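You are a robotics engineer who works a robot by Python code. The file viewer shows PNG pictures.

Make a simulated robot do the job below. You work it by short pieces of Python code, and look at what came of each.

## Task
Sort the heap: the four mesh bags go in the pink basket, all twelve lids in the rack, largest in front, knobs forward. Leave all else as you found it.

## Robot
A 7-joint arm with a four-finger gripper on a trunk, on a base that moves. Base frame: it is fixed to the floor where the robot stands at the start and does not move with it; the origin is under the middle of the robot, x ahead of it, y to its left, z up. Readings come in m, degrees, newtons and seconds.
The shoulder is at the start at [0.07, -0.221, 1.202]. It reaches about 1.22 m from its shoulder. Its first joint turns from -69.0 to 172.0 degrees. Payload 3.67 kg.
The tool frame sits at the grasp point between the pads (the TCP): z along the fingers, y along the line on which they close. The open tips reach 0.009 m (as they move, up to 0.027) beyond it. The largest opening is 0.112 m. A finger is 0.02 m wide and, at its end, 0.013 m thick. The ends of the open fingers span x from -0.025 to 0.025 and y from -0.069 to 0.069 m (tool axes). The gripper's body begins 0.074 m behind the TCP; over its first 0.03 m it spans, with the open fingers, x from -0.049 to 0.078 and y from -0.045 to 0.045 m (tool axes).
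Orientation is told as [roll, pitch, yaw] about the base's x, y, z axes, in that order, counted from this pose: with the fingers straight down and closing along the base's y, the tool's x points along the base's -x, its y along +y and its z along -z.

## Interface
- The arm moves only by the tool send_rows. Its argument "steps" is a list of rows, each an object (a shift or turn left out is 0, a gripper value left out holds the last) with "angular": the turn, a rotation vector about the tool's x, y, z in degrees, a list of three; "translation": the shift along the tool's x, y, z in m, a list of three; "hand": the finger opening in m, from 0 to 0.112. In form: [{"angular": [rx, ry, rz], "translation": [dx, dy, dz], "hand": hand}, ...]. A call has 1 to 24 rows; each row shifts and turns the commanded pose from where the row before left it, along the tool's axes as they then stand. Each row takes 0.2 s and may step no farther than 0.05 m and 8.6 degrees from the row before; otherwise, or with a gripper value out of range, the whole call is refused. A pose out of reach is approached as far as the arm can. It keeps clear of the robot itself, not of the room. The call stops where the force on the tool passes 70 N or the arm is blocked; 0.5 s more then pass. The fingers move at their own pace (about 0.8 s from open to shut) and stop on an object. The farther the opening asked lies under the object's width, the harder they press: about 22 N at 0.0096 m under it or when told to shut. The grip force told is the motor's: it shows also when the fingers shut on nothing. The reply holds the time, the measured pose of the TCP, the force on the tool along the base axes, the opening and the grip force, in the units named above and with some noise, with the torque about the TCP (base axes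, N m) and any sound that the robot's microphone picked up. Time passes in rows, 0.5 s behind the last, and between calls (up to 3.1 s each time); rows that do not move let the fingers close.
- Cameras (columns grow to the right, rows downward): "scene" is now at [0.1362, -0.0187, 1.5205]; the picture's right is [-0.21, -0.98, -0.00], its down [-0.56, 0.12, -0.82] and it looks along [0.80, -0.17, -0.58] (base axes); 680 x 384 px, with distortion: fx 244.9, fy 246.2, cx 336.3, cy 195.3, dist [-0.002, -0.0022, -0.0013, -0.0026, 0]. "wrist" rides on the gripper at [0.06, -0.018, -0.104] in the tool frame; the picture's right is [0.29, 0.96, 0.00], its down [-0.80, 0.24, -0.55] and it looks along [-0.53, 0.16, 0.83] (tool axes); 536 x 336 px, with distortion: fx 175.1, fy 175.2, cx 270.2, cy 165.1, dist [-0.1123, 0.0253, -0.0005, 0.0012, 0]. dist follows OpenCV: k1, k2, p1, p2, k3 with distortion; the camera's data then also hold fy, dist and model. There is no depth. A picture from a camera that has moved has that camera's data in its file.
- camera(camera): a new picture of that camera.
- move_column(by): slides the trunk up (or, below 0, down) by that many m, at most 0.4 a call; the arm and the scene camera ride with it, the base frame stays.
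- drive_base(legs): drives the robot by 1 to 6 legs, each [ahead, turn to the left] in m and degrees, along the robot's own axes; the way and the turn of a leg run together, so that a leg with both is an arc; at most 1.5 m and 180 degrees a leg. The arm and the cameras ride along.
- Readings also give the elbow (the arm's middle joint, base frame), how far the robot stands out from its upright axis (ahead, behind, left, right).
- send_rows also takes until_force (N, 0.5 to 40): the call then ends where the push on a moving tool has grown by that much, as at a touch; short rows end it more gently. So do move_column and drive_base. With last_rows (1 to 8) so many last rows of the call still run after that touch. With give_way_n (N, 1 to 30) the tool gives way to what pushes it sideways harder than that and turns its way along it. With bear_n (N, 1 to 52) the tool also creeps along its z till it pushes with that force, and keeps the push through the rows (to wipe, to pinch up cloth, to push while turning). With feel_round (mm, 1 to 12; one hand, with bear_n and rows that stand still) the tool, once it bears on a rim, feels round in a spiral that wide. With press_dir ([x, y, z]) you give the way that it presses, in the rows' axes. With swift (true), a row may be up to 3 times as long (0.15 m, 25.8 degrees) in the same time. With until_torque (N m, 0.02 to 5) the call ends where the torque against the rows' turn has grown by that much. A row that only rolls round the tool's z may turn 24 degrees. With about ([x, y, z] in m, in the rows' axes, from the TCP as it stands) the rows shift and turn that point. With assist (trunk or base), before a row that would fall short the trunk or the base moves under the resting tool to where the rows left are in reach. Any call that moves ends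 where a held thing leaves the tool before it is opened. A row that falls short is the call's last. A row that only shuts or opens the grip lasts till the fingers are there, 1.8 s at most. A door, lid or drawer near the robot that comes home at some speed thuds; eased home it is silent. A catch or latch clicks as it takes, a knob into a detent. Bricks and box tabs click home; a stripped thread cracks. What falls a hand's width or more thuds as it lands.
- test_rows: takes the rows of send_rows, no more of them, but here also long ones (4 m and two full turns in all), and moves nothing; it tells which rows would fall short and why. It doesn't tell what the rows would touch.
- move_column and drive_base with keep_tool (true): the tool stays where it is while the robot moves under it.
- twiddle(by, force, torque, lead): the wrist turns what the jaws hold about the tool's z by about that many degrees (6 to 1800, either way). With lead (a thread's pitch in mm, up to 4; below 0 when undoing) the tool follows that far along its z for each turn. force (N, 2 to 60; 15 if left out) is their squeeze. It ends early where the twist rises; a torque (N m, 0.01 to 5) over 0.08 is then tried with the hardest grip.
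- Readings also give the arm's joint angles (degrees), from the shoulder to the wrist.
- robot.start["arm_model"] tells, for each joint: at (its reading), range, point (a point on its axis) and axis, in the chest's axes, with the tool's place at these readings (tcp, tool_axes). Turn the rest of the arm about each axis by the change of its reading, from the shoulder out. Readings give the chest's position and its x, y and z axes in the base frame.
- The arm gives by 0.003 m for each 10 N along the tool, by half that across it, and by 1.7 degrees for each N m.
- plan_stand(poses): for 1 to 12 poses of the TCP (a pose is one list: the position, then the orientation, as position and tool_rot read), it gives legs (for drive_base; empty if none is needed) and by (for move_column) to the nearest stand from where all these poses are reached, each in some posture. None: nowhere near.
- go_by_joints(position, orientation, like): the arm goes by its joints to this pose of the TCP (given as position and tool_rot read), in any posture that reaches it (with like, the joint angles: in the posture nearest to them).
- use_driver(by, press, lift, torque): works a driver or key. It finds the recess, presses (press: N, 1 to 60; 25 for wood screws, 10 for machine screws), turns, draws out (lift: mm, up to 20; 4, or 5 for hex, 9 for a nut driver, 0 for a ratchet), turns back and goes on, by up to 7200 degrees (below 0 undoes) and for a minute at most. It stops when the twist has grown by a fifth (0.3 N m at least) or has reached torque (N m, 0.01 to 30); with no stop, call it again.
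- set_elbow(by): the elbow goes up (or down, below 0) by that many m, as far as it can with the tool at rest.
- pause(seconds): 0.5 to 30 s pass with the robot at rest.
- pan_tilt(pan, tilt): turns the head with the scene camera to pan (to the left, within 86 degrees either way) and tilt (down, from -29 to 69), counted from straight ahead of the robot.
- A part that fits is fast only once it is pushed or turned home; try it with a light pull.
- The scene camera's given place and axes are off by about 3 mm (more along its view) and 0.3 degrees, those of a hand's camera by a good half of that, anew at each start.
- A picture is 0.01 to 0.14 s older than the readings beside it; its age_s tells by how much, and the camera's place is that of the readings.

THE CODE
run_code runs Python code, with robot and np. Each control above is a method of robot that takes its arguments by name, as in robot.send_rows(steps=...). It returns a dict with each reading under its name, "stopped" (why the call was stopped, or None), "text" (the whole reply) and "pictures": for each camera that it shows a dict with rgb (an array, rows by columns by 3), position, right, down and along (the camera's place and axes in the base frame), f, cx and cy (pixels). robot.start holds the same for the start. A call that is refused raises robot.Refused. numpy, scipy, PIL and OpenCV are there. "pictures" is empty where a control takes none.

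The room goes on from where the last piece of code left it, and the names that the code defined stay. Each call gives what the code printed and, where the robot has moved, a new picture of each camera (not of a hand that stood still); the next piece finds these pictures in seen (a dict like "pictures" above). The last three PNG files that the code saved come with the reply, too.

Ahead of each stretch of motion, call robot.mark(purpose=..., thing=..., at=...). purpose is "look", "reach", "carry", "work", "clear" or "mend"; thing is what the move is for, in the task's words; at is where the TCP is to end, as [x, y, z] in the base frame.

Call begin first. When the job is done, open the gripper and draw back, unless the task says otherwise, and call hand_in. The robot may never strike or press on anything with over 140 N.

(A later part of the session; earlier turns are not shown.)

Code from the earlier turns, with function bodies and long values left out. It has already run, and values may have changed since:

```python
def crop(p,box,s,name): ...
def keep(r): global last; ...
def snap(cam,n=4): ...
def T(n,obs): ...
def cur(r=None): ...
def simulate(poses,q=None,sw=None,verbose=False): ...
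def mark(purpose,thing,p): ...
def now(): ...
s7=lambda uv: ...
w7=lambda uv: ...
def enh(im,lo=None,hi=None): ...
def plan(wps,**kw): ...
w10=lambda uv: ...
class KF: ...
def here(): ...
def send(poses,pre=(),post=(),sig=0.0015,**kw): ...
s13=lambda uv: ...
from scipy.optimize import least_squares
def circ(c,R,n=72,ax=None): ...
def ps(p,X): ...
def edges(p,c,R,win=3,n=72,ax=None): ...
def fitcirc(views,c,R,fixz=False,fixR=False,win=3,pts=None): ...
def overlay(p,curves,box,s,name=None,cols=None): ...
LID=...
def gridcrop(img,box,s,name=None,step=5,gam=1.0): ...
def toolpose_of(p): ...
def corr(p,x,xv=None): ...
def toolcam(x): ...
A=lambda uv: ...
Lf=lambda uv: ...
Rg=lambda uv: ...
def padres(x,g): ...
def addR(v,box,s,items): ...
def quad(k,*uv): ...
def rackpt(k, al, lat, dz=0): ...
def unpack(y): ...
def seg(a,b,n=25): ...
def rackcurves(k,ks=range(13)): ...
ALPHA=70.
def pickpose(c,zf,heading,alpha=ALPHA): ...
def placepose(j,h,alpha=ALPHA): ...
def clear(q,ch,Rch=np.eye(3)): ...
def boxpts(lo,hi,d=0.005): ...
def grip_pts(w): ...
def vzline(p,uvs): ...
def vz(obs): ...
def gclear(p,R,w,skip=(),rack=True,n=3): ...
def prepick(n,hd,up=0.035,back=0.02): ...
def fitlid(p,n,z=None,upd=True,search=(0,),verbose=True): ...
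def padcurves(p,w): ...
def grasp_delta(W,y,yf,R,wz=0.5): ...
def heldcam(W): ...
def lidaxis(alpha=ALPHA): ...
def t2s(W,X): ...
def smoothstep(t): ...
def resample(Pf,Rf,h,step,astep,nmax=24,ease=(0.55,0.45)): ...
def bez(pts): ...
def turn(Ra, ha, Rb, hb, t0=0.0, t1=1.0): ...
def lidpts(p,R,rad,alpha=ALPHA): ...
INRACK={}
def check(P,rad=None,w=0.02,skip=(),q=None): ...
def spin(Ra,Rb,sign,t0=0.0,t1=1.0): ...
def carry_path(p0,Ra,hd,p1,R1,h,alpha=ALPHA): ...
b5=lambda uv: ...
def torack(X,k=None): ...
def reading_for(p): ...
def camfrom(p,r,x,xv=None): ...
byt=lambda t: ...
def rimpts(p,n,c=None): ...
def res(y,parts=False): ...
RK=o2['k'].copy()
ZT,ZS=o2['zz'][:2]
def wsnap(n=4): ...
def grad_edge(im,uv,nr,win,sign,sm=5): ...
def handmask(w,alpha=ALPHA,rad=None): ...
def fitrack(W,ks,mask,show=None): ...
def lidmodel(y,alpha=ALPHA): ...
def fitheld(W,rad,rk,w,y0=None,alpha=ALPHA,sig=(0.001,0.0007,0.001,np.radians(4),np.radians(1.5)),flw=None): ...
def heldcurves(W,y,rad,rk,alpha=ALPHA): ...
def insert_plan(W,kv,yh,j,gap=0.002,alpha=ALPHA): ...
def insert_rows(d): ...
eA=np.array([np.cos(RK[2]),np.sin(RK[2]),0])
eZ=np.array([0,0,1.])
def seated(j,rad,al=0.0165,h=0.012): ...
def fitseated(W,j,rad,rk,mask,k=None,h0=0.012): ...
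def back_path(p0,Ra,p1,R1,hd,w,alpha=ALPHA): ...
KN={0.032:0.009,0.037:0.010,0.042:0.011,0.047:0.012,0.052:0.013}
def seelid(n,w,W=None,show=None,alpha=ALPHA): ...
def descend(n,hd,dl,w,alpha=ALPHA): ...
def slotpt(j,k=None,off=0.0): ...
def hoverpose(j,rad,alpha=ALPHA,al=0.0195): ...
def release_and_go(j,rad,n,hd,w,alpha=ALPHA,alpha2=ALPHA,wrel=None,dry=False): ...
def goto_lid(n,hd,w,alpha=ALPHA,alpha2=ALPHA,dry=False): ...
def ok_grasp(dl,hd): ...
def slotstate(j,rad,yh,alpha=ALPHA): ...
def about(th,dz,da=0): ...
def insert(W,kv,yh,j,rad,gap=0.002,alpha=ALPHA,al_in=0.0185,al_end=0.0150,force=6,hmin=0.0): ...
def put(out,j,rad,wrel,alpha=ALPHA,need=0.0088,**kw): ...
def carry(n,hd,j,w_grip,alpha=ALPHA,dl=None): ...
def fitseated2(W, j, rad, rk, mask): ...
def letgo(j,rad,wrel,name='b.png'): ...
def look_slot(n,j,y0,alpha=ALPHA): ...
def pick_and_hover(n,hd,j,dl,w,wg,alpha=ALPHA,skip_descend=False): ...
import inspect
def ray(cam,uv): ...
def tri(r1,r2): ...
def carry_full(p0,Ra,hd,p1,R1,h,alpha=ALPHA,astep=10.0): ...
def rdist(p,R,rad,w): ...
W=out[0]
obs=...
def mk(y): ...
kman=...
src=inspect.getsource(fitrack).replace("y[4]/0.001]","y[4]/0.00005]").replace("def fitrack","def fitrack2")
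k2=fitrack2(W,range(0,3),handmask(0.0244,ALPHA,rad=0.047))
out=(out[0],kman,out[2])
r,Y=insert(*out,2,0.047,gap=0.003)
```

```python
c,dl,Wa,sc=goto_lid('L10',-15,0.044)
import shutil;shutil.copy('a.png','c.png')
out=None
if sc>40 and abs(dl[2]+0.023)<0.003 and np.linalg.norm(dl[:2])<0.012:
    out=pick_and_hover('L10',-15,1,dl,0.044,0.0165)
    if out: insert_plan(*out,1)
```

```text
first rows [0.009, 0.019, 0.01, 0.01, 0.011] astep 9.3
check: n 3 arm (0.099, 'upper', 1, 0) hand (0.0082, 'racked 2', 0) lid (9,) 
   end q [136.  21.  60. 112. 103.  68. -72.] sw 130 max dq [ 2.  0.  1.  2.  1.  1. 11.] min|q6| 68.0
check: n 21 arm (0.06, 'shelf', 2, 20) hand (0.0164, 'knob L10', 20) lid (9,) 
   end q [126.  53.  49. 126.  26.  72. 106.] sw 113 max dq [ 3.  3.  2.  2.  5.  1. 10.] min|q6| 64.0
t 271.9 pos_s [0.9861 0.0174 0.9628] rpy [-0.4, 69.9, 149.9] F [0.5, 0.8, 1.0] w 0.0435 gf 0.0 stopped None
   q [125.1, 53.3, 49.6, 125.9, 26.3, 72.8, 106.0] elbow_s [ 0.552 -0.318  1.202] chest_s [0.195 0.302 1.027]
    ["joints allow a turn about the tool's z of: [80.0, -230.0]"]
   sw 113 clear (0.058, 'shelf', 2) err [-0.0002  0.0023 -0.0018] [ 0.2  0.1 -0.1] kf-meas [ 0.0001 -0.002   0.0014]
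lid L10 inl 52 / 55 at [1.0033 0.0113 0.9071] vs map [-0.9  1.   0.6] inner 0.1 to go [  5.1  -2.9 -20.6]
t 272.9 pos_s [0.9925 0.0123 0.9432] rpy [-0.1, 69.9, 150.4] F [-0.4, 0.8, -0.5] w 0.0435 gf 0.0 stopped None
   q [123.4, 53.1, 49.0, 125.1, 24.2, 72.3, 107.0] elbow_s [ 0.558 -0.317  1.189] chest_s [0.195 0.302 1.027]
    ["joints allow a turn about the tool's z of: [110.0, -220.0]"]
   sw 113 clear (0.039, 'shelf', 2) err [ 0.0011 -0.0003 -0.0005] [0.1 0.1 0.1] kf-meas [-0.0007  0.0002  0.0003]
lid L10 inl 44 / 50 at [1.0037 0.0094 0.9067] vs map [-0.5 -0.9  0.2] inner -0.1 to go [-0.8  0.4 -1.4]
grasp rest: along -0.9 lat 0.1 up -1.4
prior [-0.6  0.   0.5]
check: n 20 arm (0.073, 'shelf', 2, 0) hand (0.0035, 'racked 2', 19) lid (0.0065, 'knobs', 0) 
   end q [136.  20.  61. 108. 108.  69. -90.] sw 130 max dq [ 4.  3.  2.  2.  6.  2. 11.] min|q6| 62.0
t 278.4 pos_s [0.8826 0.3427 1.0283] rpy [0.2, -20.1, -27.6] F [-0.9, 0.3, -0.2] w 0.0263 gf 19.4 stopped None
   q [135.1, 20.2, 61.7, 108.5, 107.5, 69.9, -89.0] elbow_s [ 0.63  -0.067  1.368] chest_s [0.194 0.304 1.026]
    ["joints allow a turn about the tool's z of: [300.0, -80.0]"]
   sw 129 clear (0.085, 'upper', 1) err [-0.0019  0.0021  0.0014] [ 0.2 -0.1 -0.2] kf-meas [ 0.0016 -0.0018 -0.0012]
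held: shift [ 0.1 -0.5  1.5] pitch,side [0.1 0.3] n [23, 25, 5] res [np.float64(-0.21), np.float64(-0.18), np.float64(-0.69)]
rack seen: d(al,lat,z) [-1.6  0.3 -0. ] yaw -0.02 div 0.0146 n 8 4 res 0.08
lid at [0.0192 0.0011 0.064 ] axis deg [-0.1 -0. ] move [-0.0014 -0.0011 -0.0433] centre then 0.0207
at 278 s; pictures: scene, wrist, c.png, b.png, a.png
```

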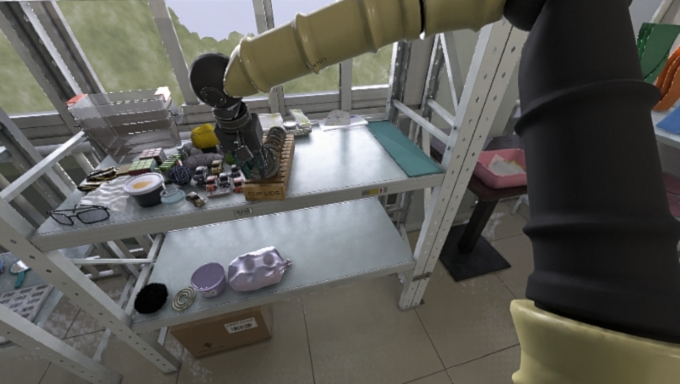

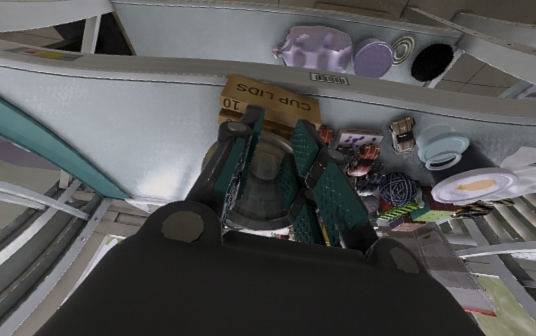

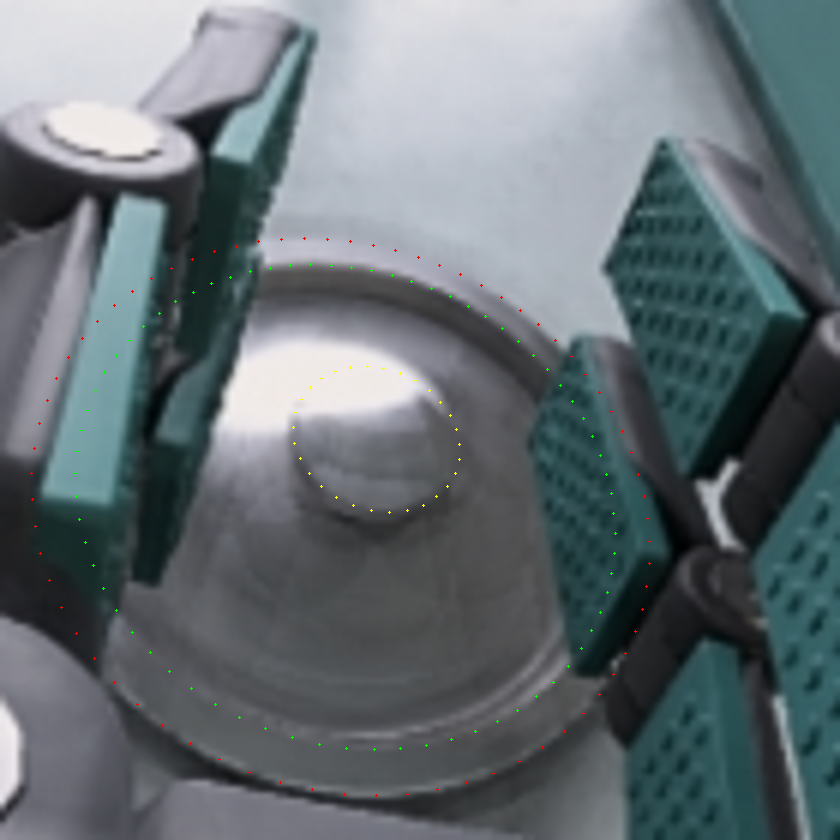

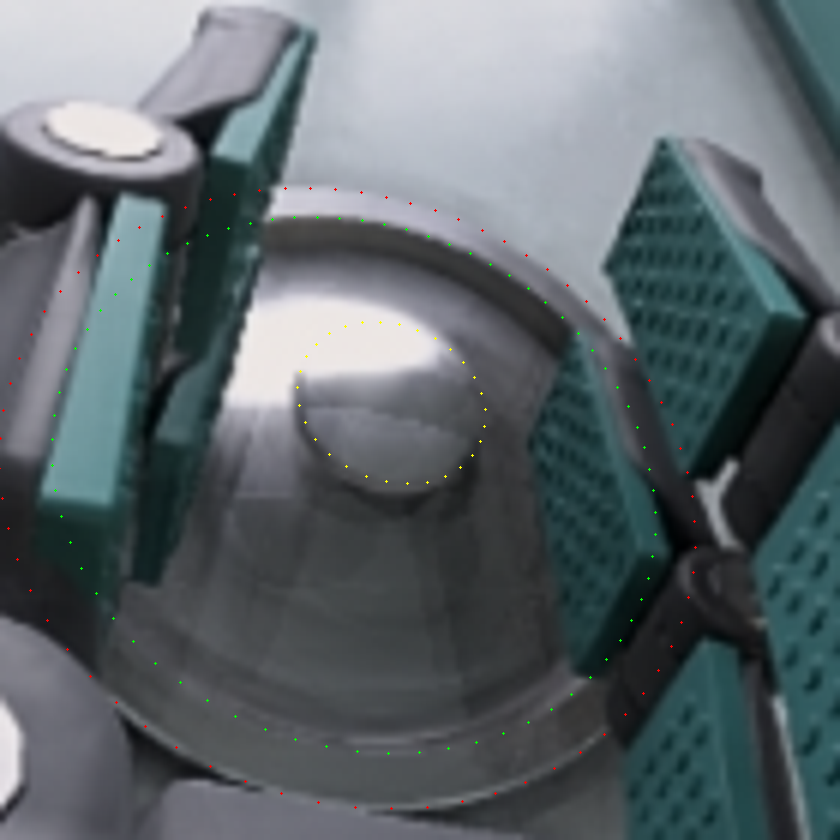

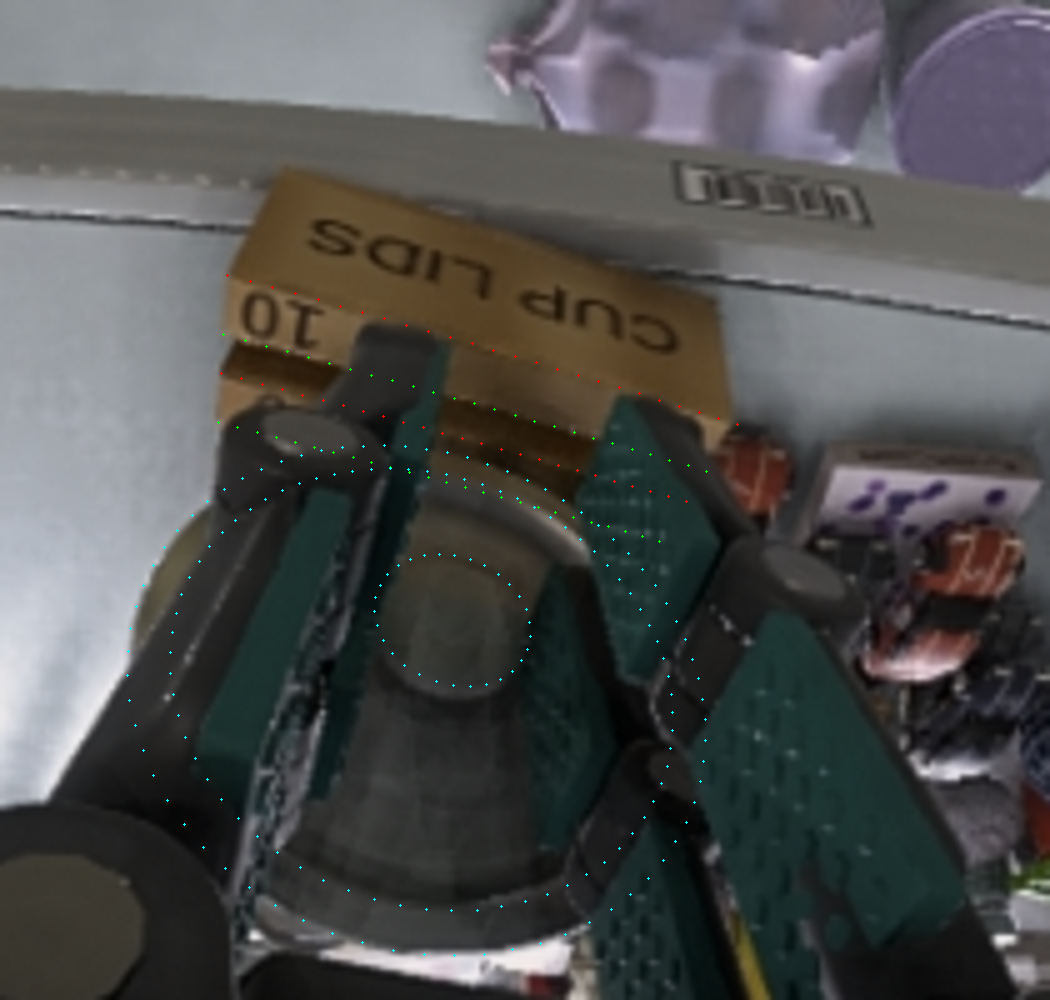

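```python
W=out[0]
obs=[((228,277),(0,-1)),((223,336),(0.0146,-1)),((737,424),(0,1)),((220,373),(0.025,-1))]
def f(y):
    kk=mk(y);return np.concatenate([ps(W,rackpt(kk,a,s*0.055)).ravel()-(np.array([175,40])+np.array(px)/5-0.5) for px,(a,s) in obs]+[[(y[2]+0.001)/0.001]])
s_=least_squares(f,np.zeros(3),x_scale=0.001);print((s_.x*1000).round(1),s_.fun.round(1));kman=mk(s_.x)
overlay(W,rackcurves(kman,range(2))+rackcurves(out[1],range(2)),(210,65,330,150),9,'a.png',[(255,0,0)]*4+[(0,255,255)]*4)
for k in(out[1],kman): insert_plan(W,k,out[2],1)
```

```text
[-0.9  0.1 -0.7] [-0.  -0.2  0.2 -0.2 -0.5  0.1  0.3  0.1  0.3]
lid at [0.0192 0.0011 0.064 ] axis deg [-0.1 -0. ] move [-0.0014 -0.0011 -0.0433] centre then 0.0207
lid at [0.0185 0.0013 0.0647] axis deg [-0.1 -0. ] move [-0.0007 -0.0013 -0.0441] centre then 0.0207
at 278 s; pictures: a.png
```

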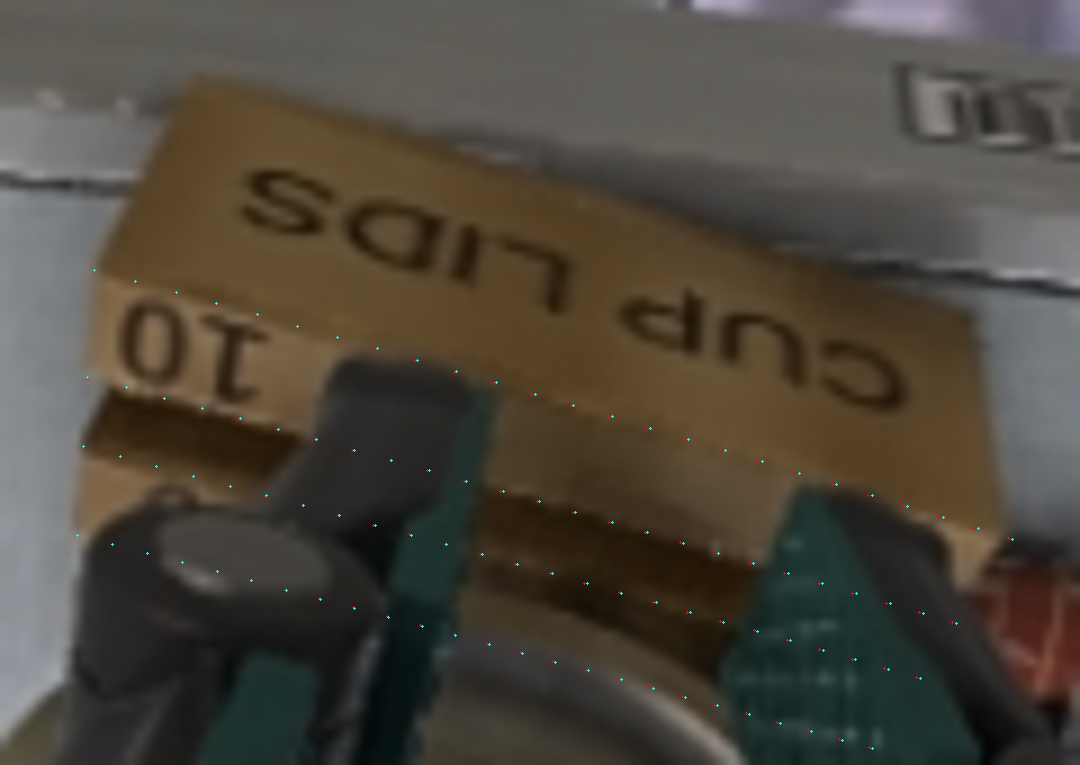

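```python
out=(out[0],kman,out[2]);z0=here()[0][2]
_ss=slotstate
def slotstate(j,rad,yh,alpha=ALPHA):
    W2=wsnap();fitheld(W2,rad-0.0003,KN[rad],last['gripper_width'],y0=yh);crop(W2,(175,60,385,260),5,'a.png');return None,None
r,Y=insert(*out,1,0.052,gap=-0.001)
print(r['force'],r['stopped'],'went down',z0-cur()[0][2])
if r['stopped'] is None and np.linalg.norm(r['force'])<3: letgo(1,0.052,0.044)
```

```text
insert: lid at [0.0185 0.0013 0.0647] axis [-0.1 -0. ] turn [ 0.  0. -0.] end h 0.0177 rows 11
t 280.9 pos_s [0.8803 0.3398 0.9793] rpy [0.2, -20.2, -27.2] F [1.6, -0.8, -1.3] w 0.0263 gf 18.9 stopped None
   q [132.9, 19.9, 59.6, 111.1, 103.6, 66.8, -86.0] elbow_s [ 0.642 -0.065  1.35 ] chest_s [0.194 0.304 1.026]
    ["joints allow a turn about the tool's z of: [300.0, -80.0]"]
   sw 129 clear (0.117, 'upper', 1) err [-0.0012 -0.0004 -0.0008] [ 0.1 -0.2  0.2] kf-meas [0.0008 0.0003 0.0005]
held: shift [-0.8 -0.7  2.5] pitch,side [ 1.  -0.3] n [15, 16, 7] res [np.float64(0.1), np.float64(-0.29), np.float64(-0.61)]
[1.6, -0.8, -1.3] None went down 0.047828316721494235
t 281.5 pos_s [0.8804 0.3396 0.9791] rpy [0.2, -20.2, -27.2] F [0.0, 0.3, -0.4] w 0.0444 gf 0.1 stopped None
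   q [132.9, 19.9, 59.6, 111.1, 103.6, 66.8, -86.0] elbow_s [ 0.642 -0.065  1.35 ] chest_s [0.194 0.304 1.026]
    ['mean force: [0.54, -0.29, -0.02]', "joints allow a turn about the tool's z of: [300.0, -80.0]"]
   sw 129 clear (0.118, 'upper', 1) err [-0.0007 -0.0005 -0.0007] [ 0.1 -0.2  0.2] kf-meas [0.0005 0.0003 0.0005]
at 282 s; pictures: scene, wrist, a.png, b.png
```

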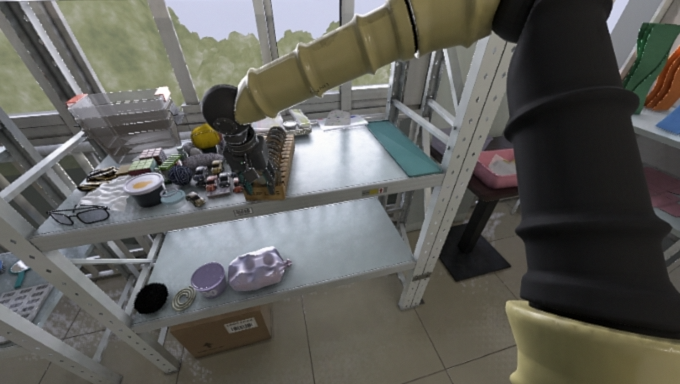

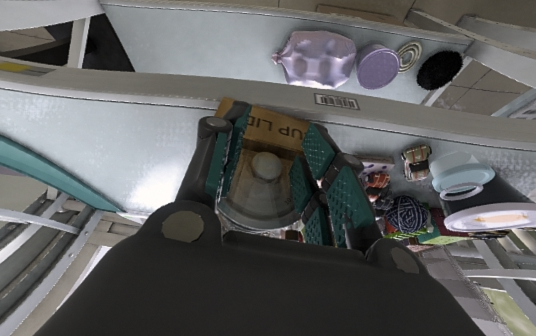

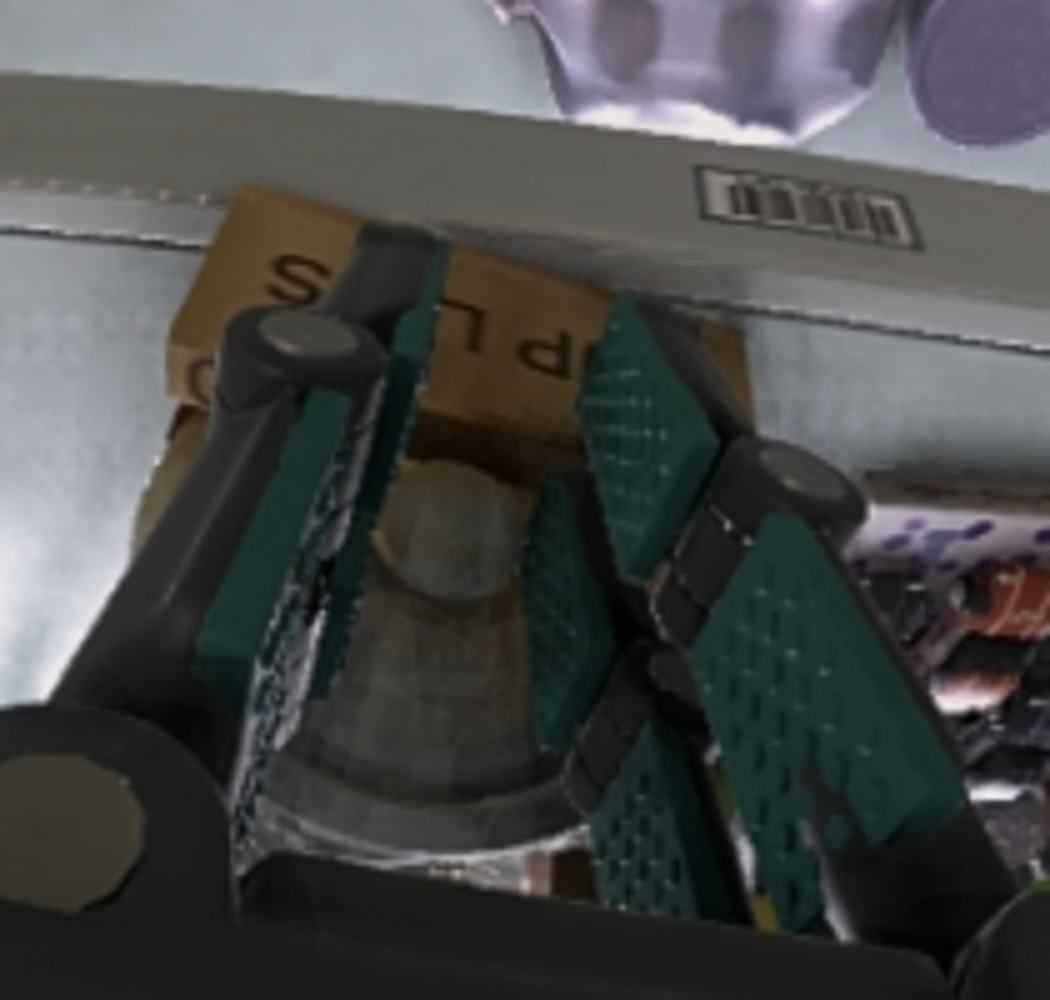

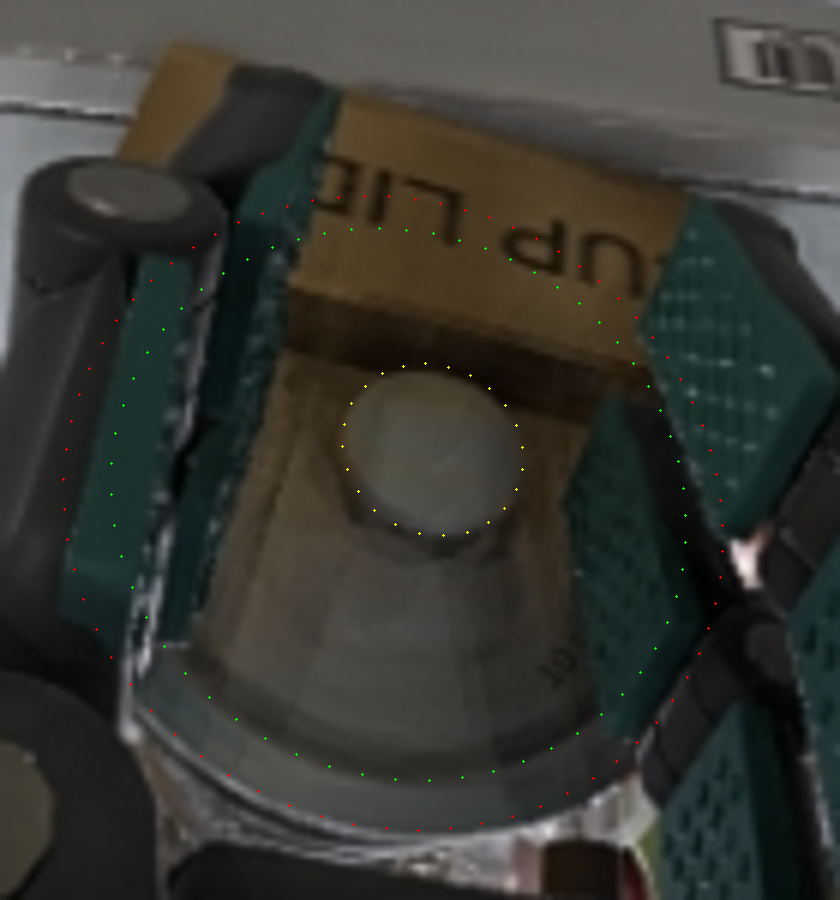

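```python
p0,Ra=here();pe=np.array([0.76,0.16,1.06])
P=resample(bez([p0,p0-0.026*eA+0.024*eZ,p0-0.08*eA+0.06*eZ,pe+[0,0.08,0],pe]),lambda t:Ra,lambda t:0.044 if t<0.35 else 0.044+0.05*min(1,(t-0.35)/0.5),0.032,8,ease=(0.3,0.3))
print(len(P),[rdist(p_,R_,0,h) for p_,R_,h in P]);print([gclear(p_,R_,h,n=1)[0] for p_,R_,h in P]);print(gclear(p0,Ra,0.044,n=2));check(P)
print(ps(snap('scene'),pe),ps(snap('scene'),pe-0.28*Ra[:,2]))
```

```text
10 [9, 27, 51, 68, 80, 91, 103, 117, 133, 139]
[(0.0157, 'rack'), (0.0415, 'rack'), (0.0659, 'rack'), (0.0851, 'rack'), (0.0987, 'rack'), (0.1078, 'rack'), (0.1152, 'rack'), (0.1255, 'rack'), (0.1395, 'rack'), (0.1441, 'rack')]
[(0.0078, 'rack'), (0.0379, 'clutter')]
check: n 10 arm (0.116, 'upper', 1, 0) hand (0.0093, 'racked 1', 0) lid (9,) 
   end q [147.  44.  59. 129. 108.  76. -93.] sw 118 max dq [2. 4. 1. 3. 2. 1. 2.] min|q6| 67.0
[339.1531 169.7694] [344.4536  22.8108]
at 282 s; pictures: none, as the robot has not moved
```

```python
mark('clear','lids in the rack',pe)
r=send(P,sig=0.001)
S=snap('scene');crop(S,(225,105,325,210),10,'a.png');crop(S,(460,130,570,205),10,'b.png')
W=wsnap();crop(W,(280,90,536,290),5,'c.png')
```

```text
t 284.1 pos_s [0.7621 0.1595 1.0602] rpy [-0.1, -20.3, -27.2] F [1.0, 0.4, 0.2] w 0.0941 gf 0.0 stopped None
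   q [146.9, 44.2, 58.9, 129.5, 107.3, 76.0, -92.7] elbow_s [ 0.495 -0.259  1.347] chest_s [0.194 0.303 1.026]
    ["joints allow a turn about the tool's z of: [280.0, -80.0]"]
   sw 118 clear (0.162, 'upper', 1) err [ 0.0021 -0.0005  0.0002] [-0.2 -0.2  0. ] kf-meas [-0.0018  0.0004 -0.0002]
at 284 s; pictures: scene, wrist, a.png, b.png, c.png
```

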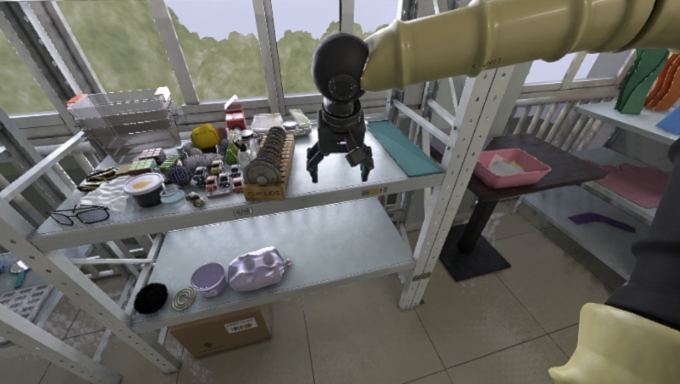

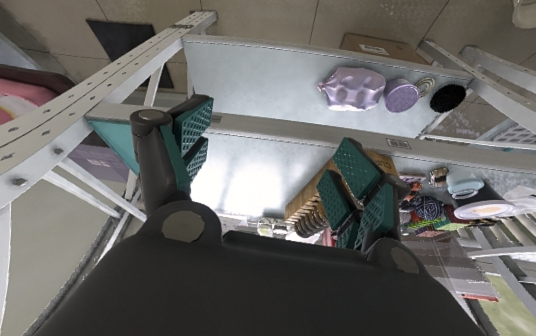

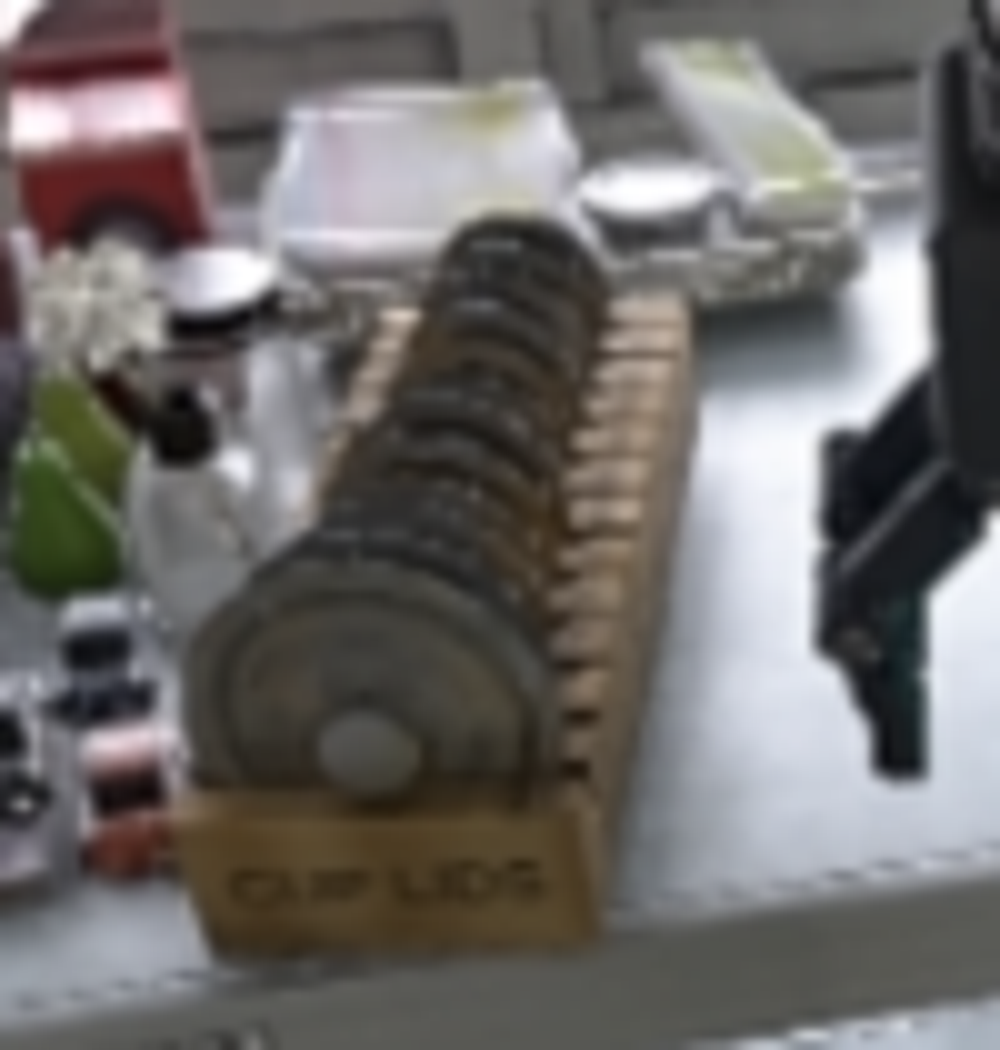

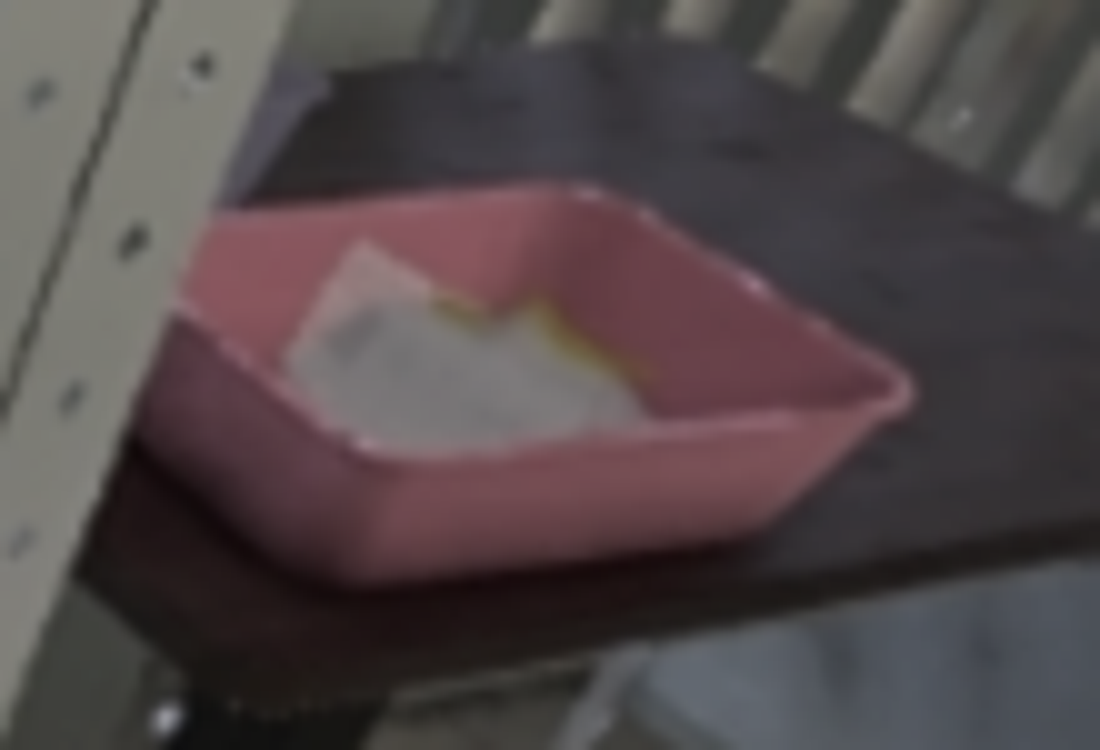

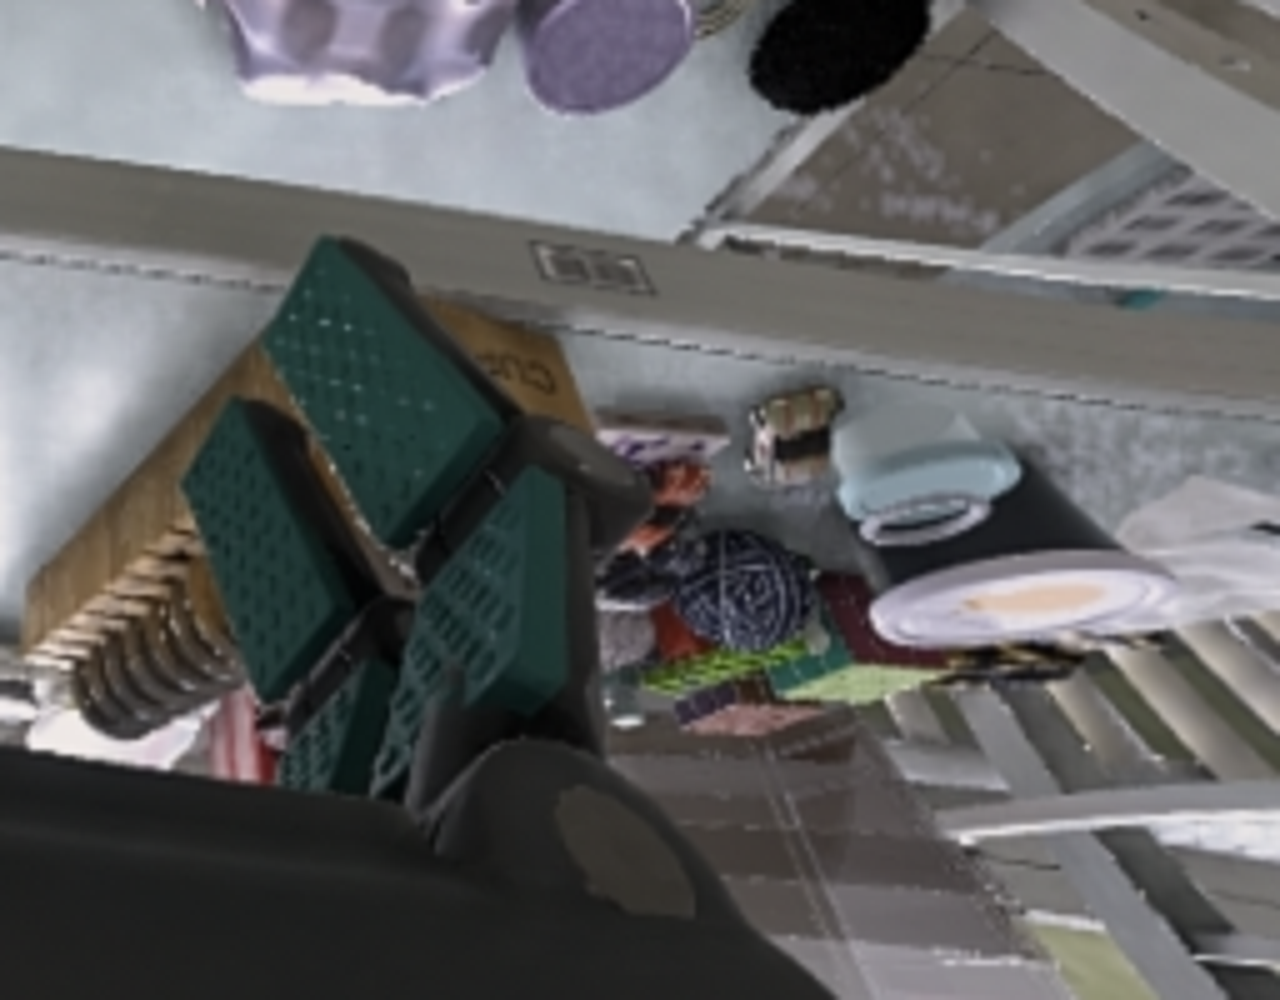

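```python
ims=[snap('scene') for i in range(6)];S=dict(ims[-1]);S['rgb']=np.mean([x['rgb'].astype(float) for x in ims],0).astype(np.uint8)
ax=-eA*np.cos(np.radians(9))+eZ*np.sin(np.radians(9))
cv=[]
for j,rj in INRACK.items():
    X=circ(slotpt(j,off=0.019)+[0,0,0.011],rj,60,ax);cv.append(X[X[:,2]>0.975])
S2=dict(S);S2['rgb']=(255*(S['rgb']/255.)**0.6).astype(np.uint8)
overlay(S2,cv,(235,115,305,205),12,'a.png')
from PIL import Image
st=robot.start['pictures']['scene']['rgb']
Image.fromarray(np.r_[st,S['rgb']]).resize((1360,1536),Image.LANCZOS).save('b.png');print(sorted(INRACK.items()))
```

```text
[(1, 0.052), (2, 0.047), (3, 0.042), (4, 0.037), (5, 0.037), (6, 0.037), (7, 0.032), (8, 0.032), (9, 0.032), (10, 0.032), (11, 0.032), (12, 0.032)]
at 284 s; pictures: a.png, b.png
```

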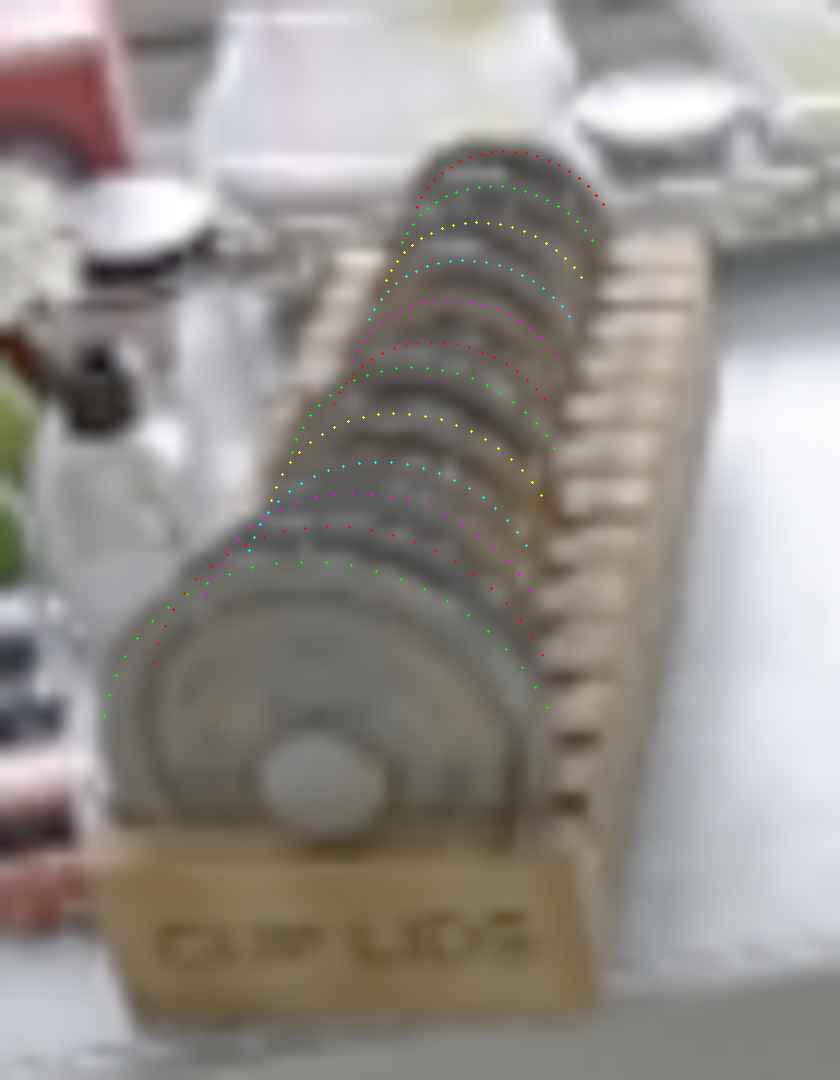

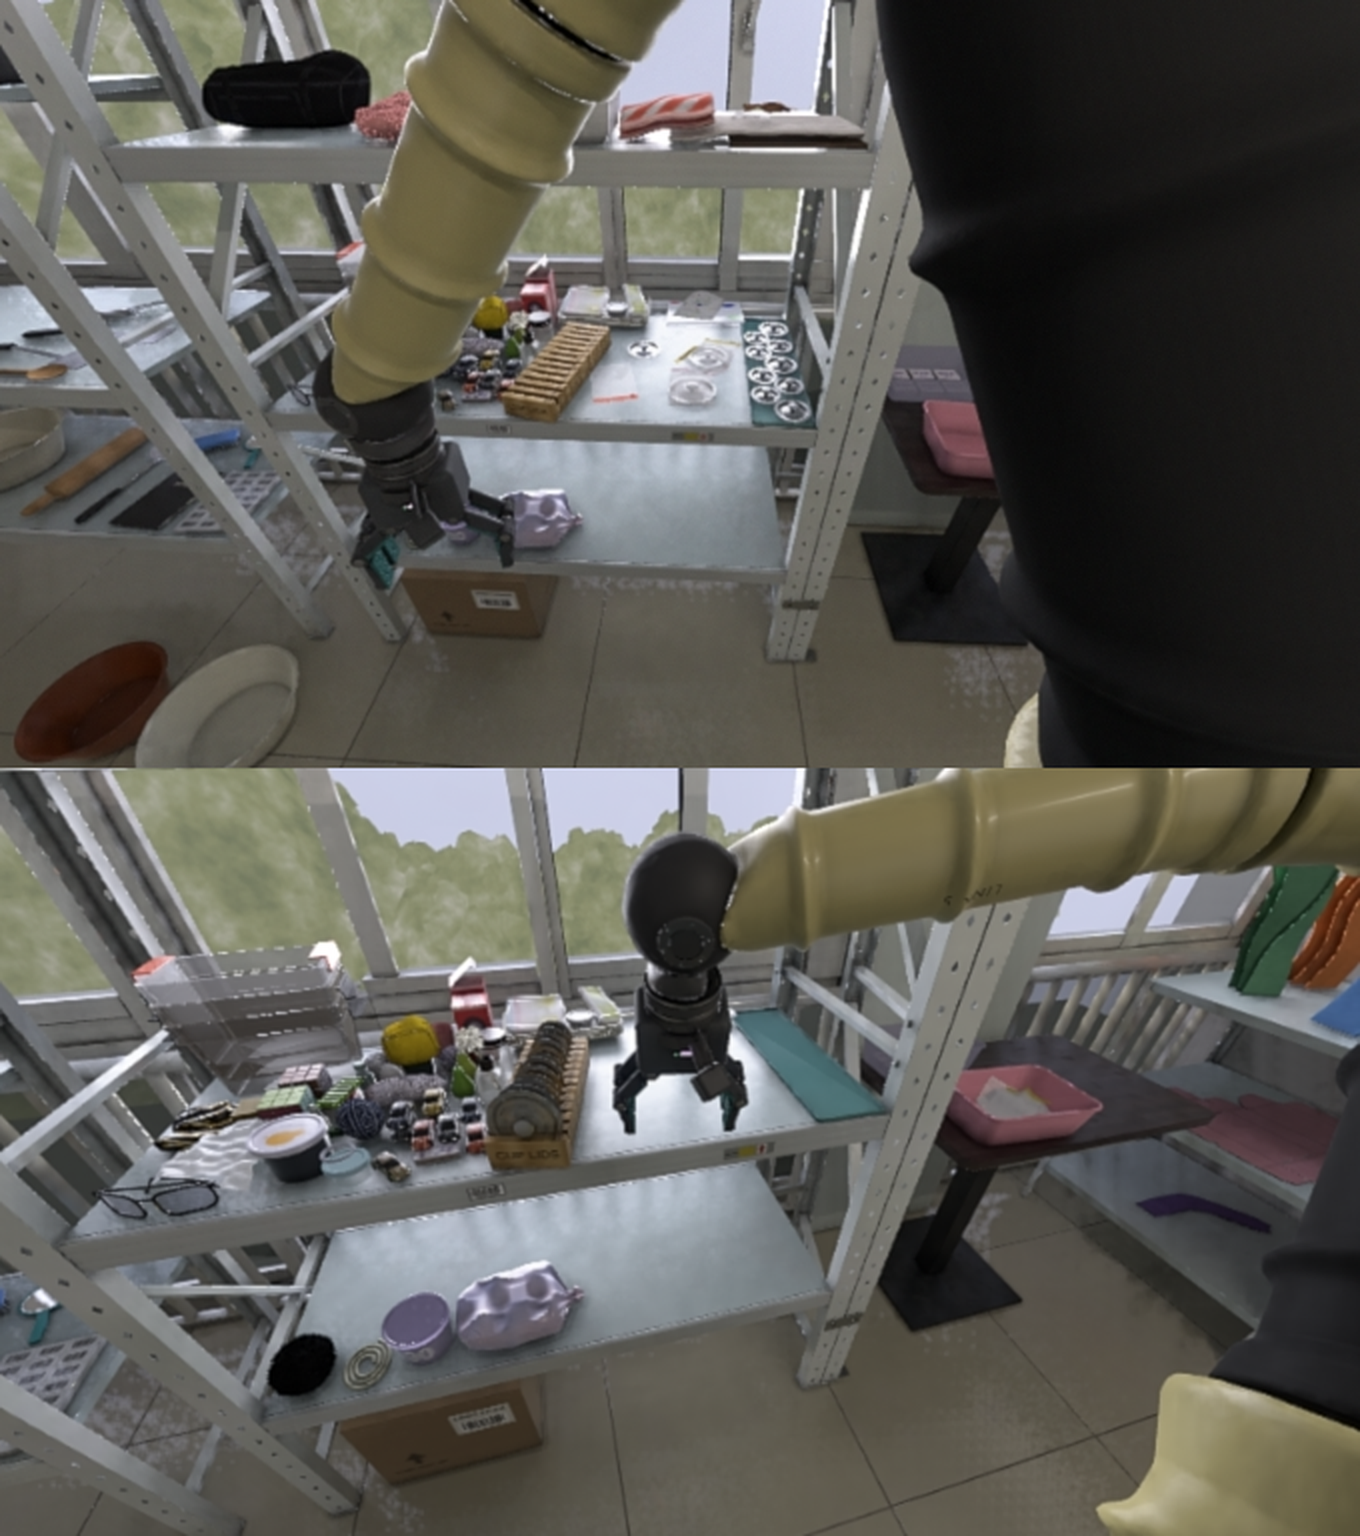

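Request:
hand_in()

```text
Handed in.
```

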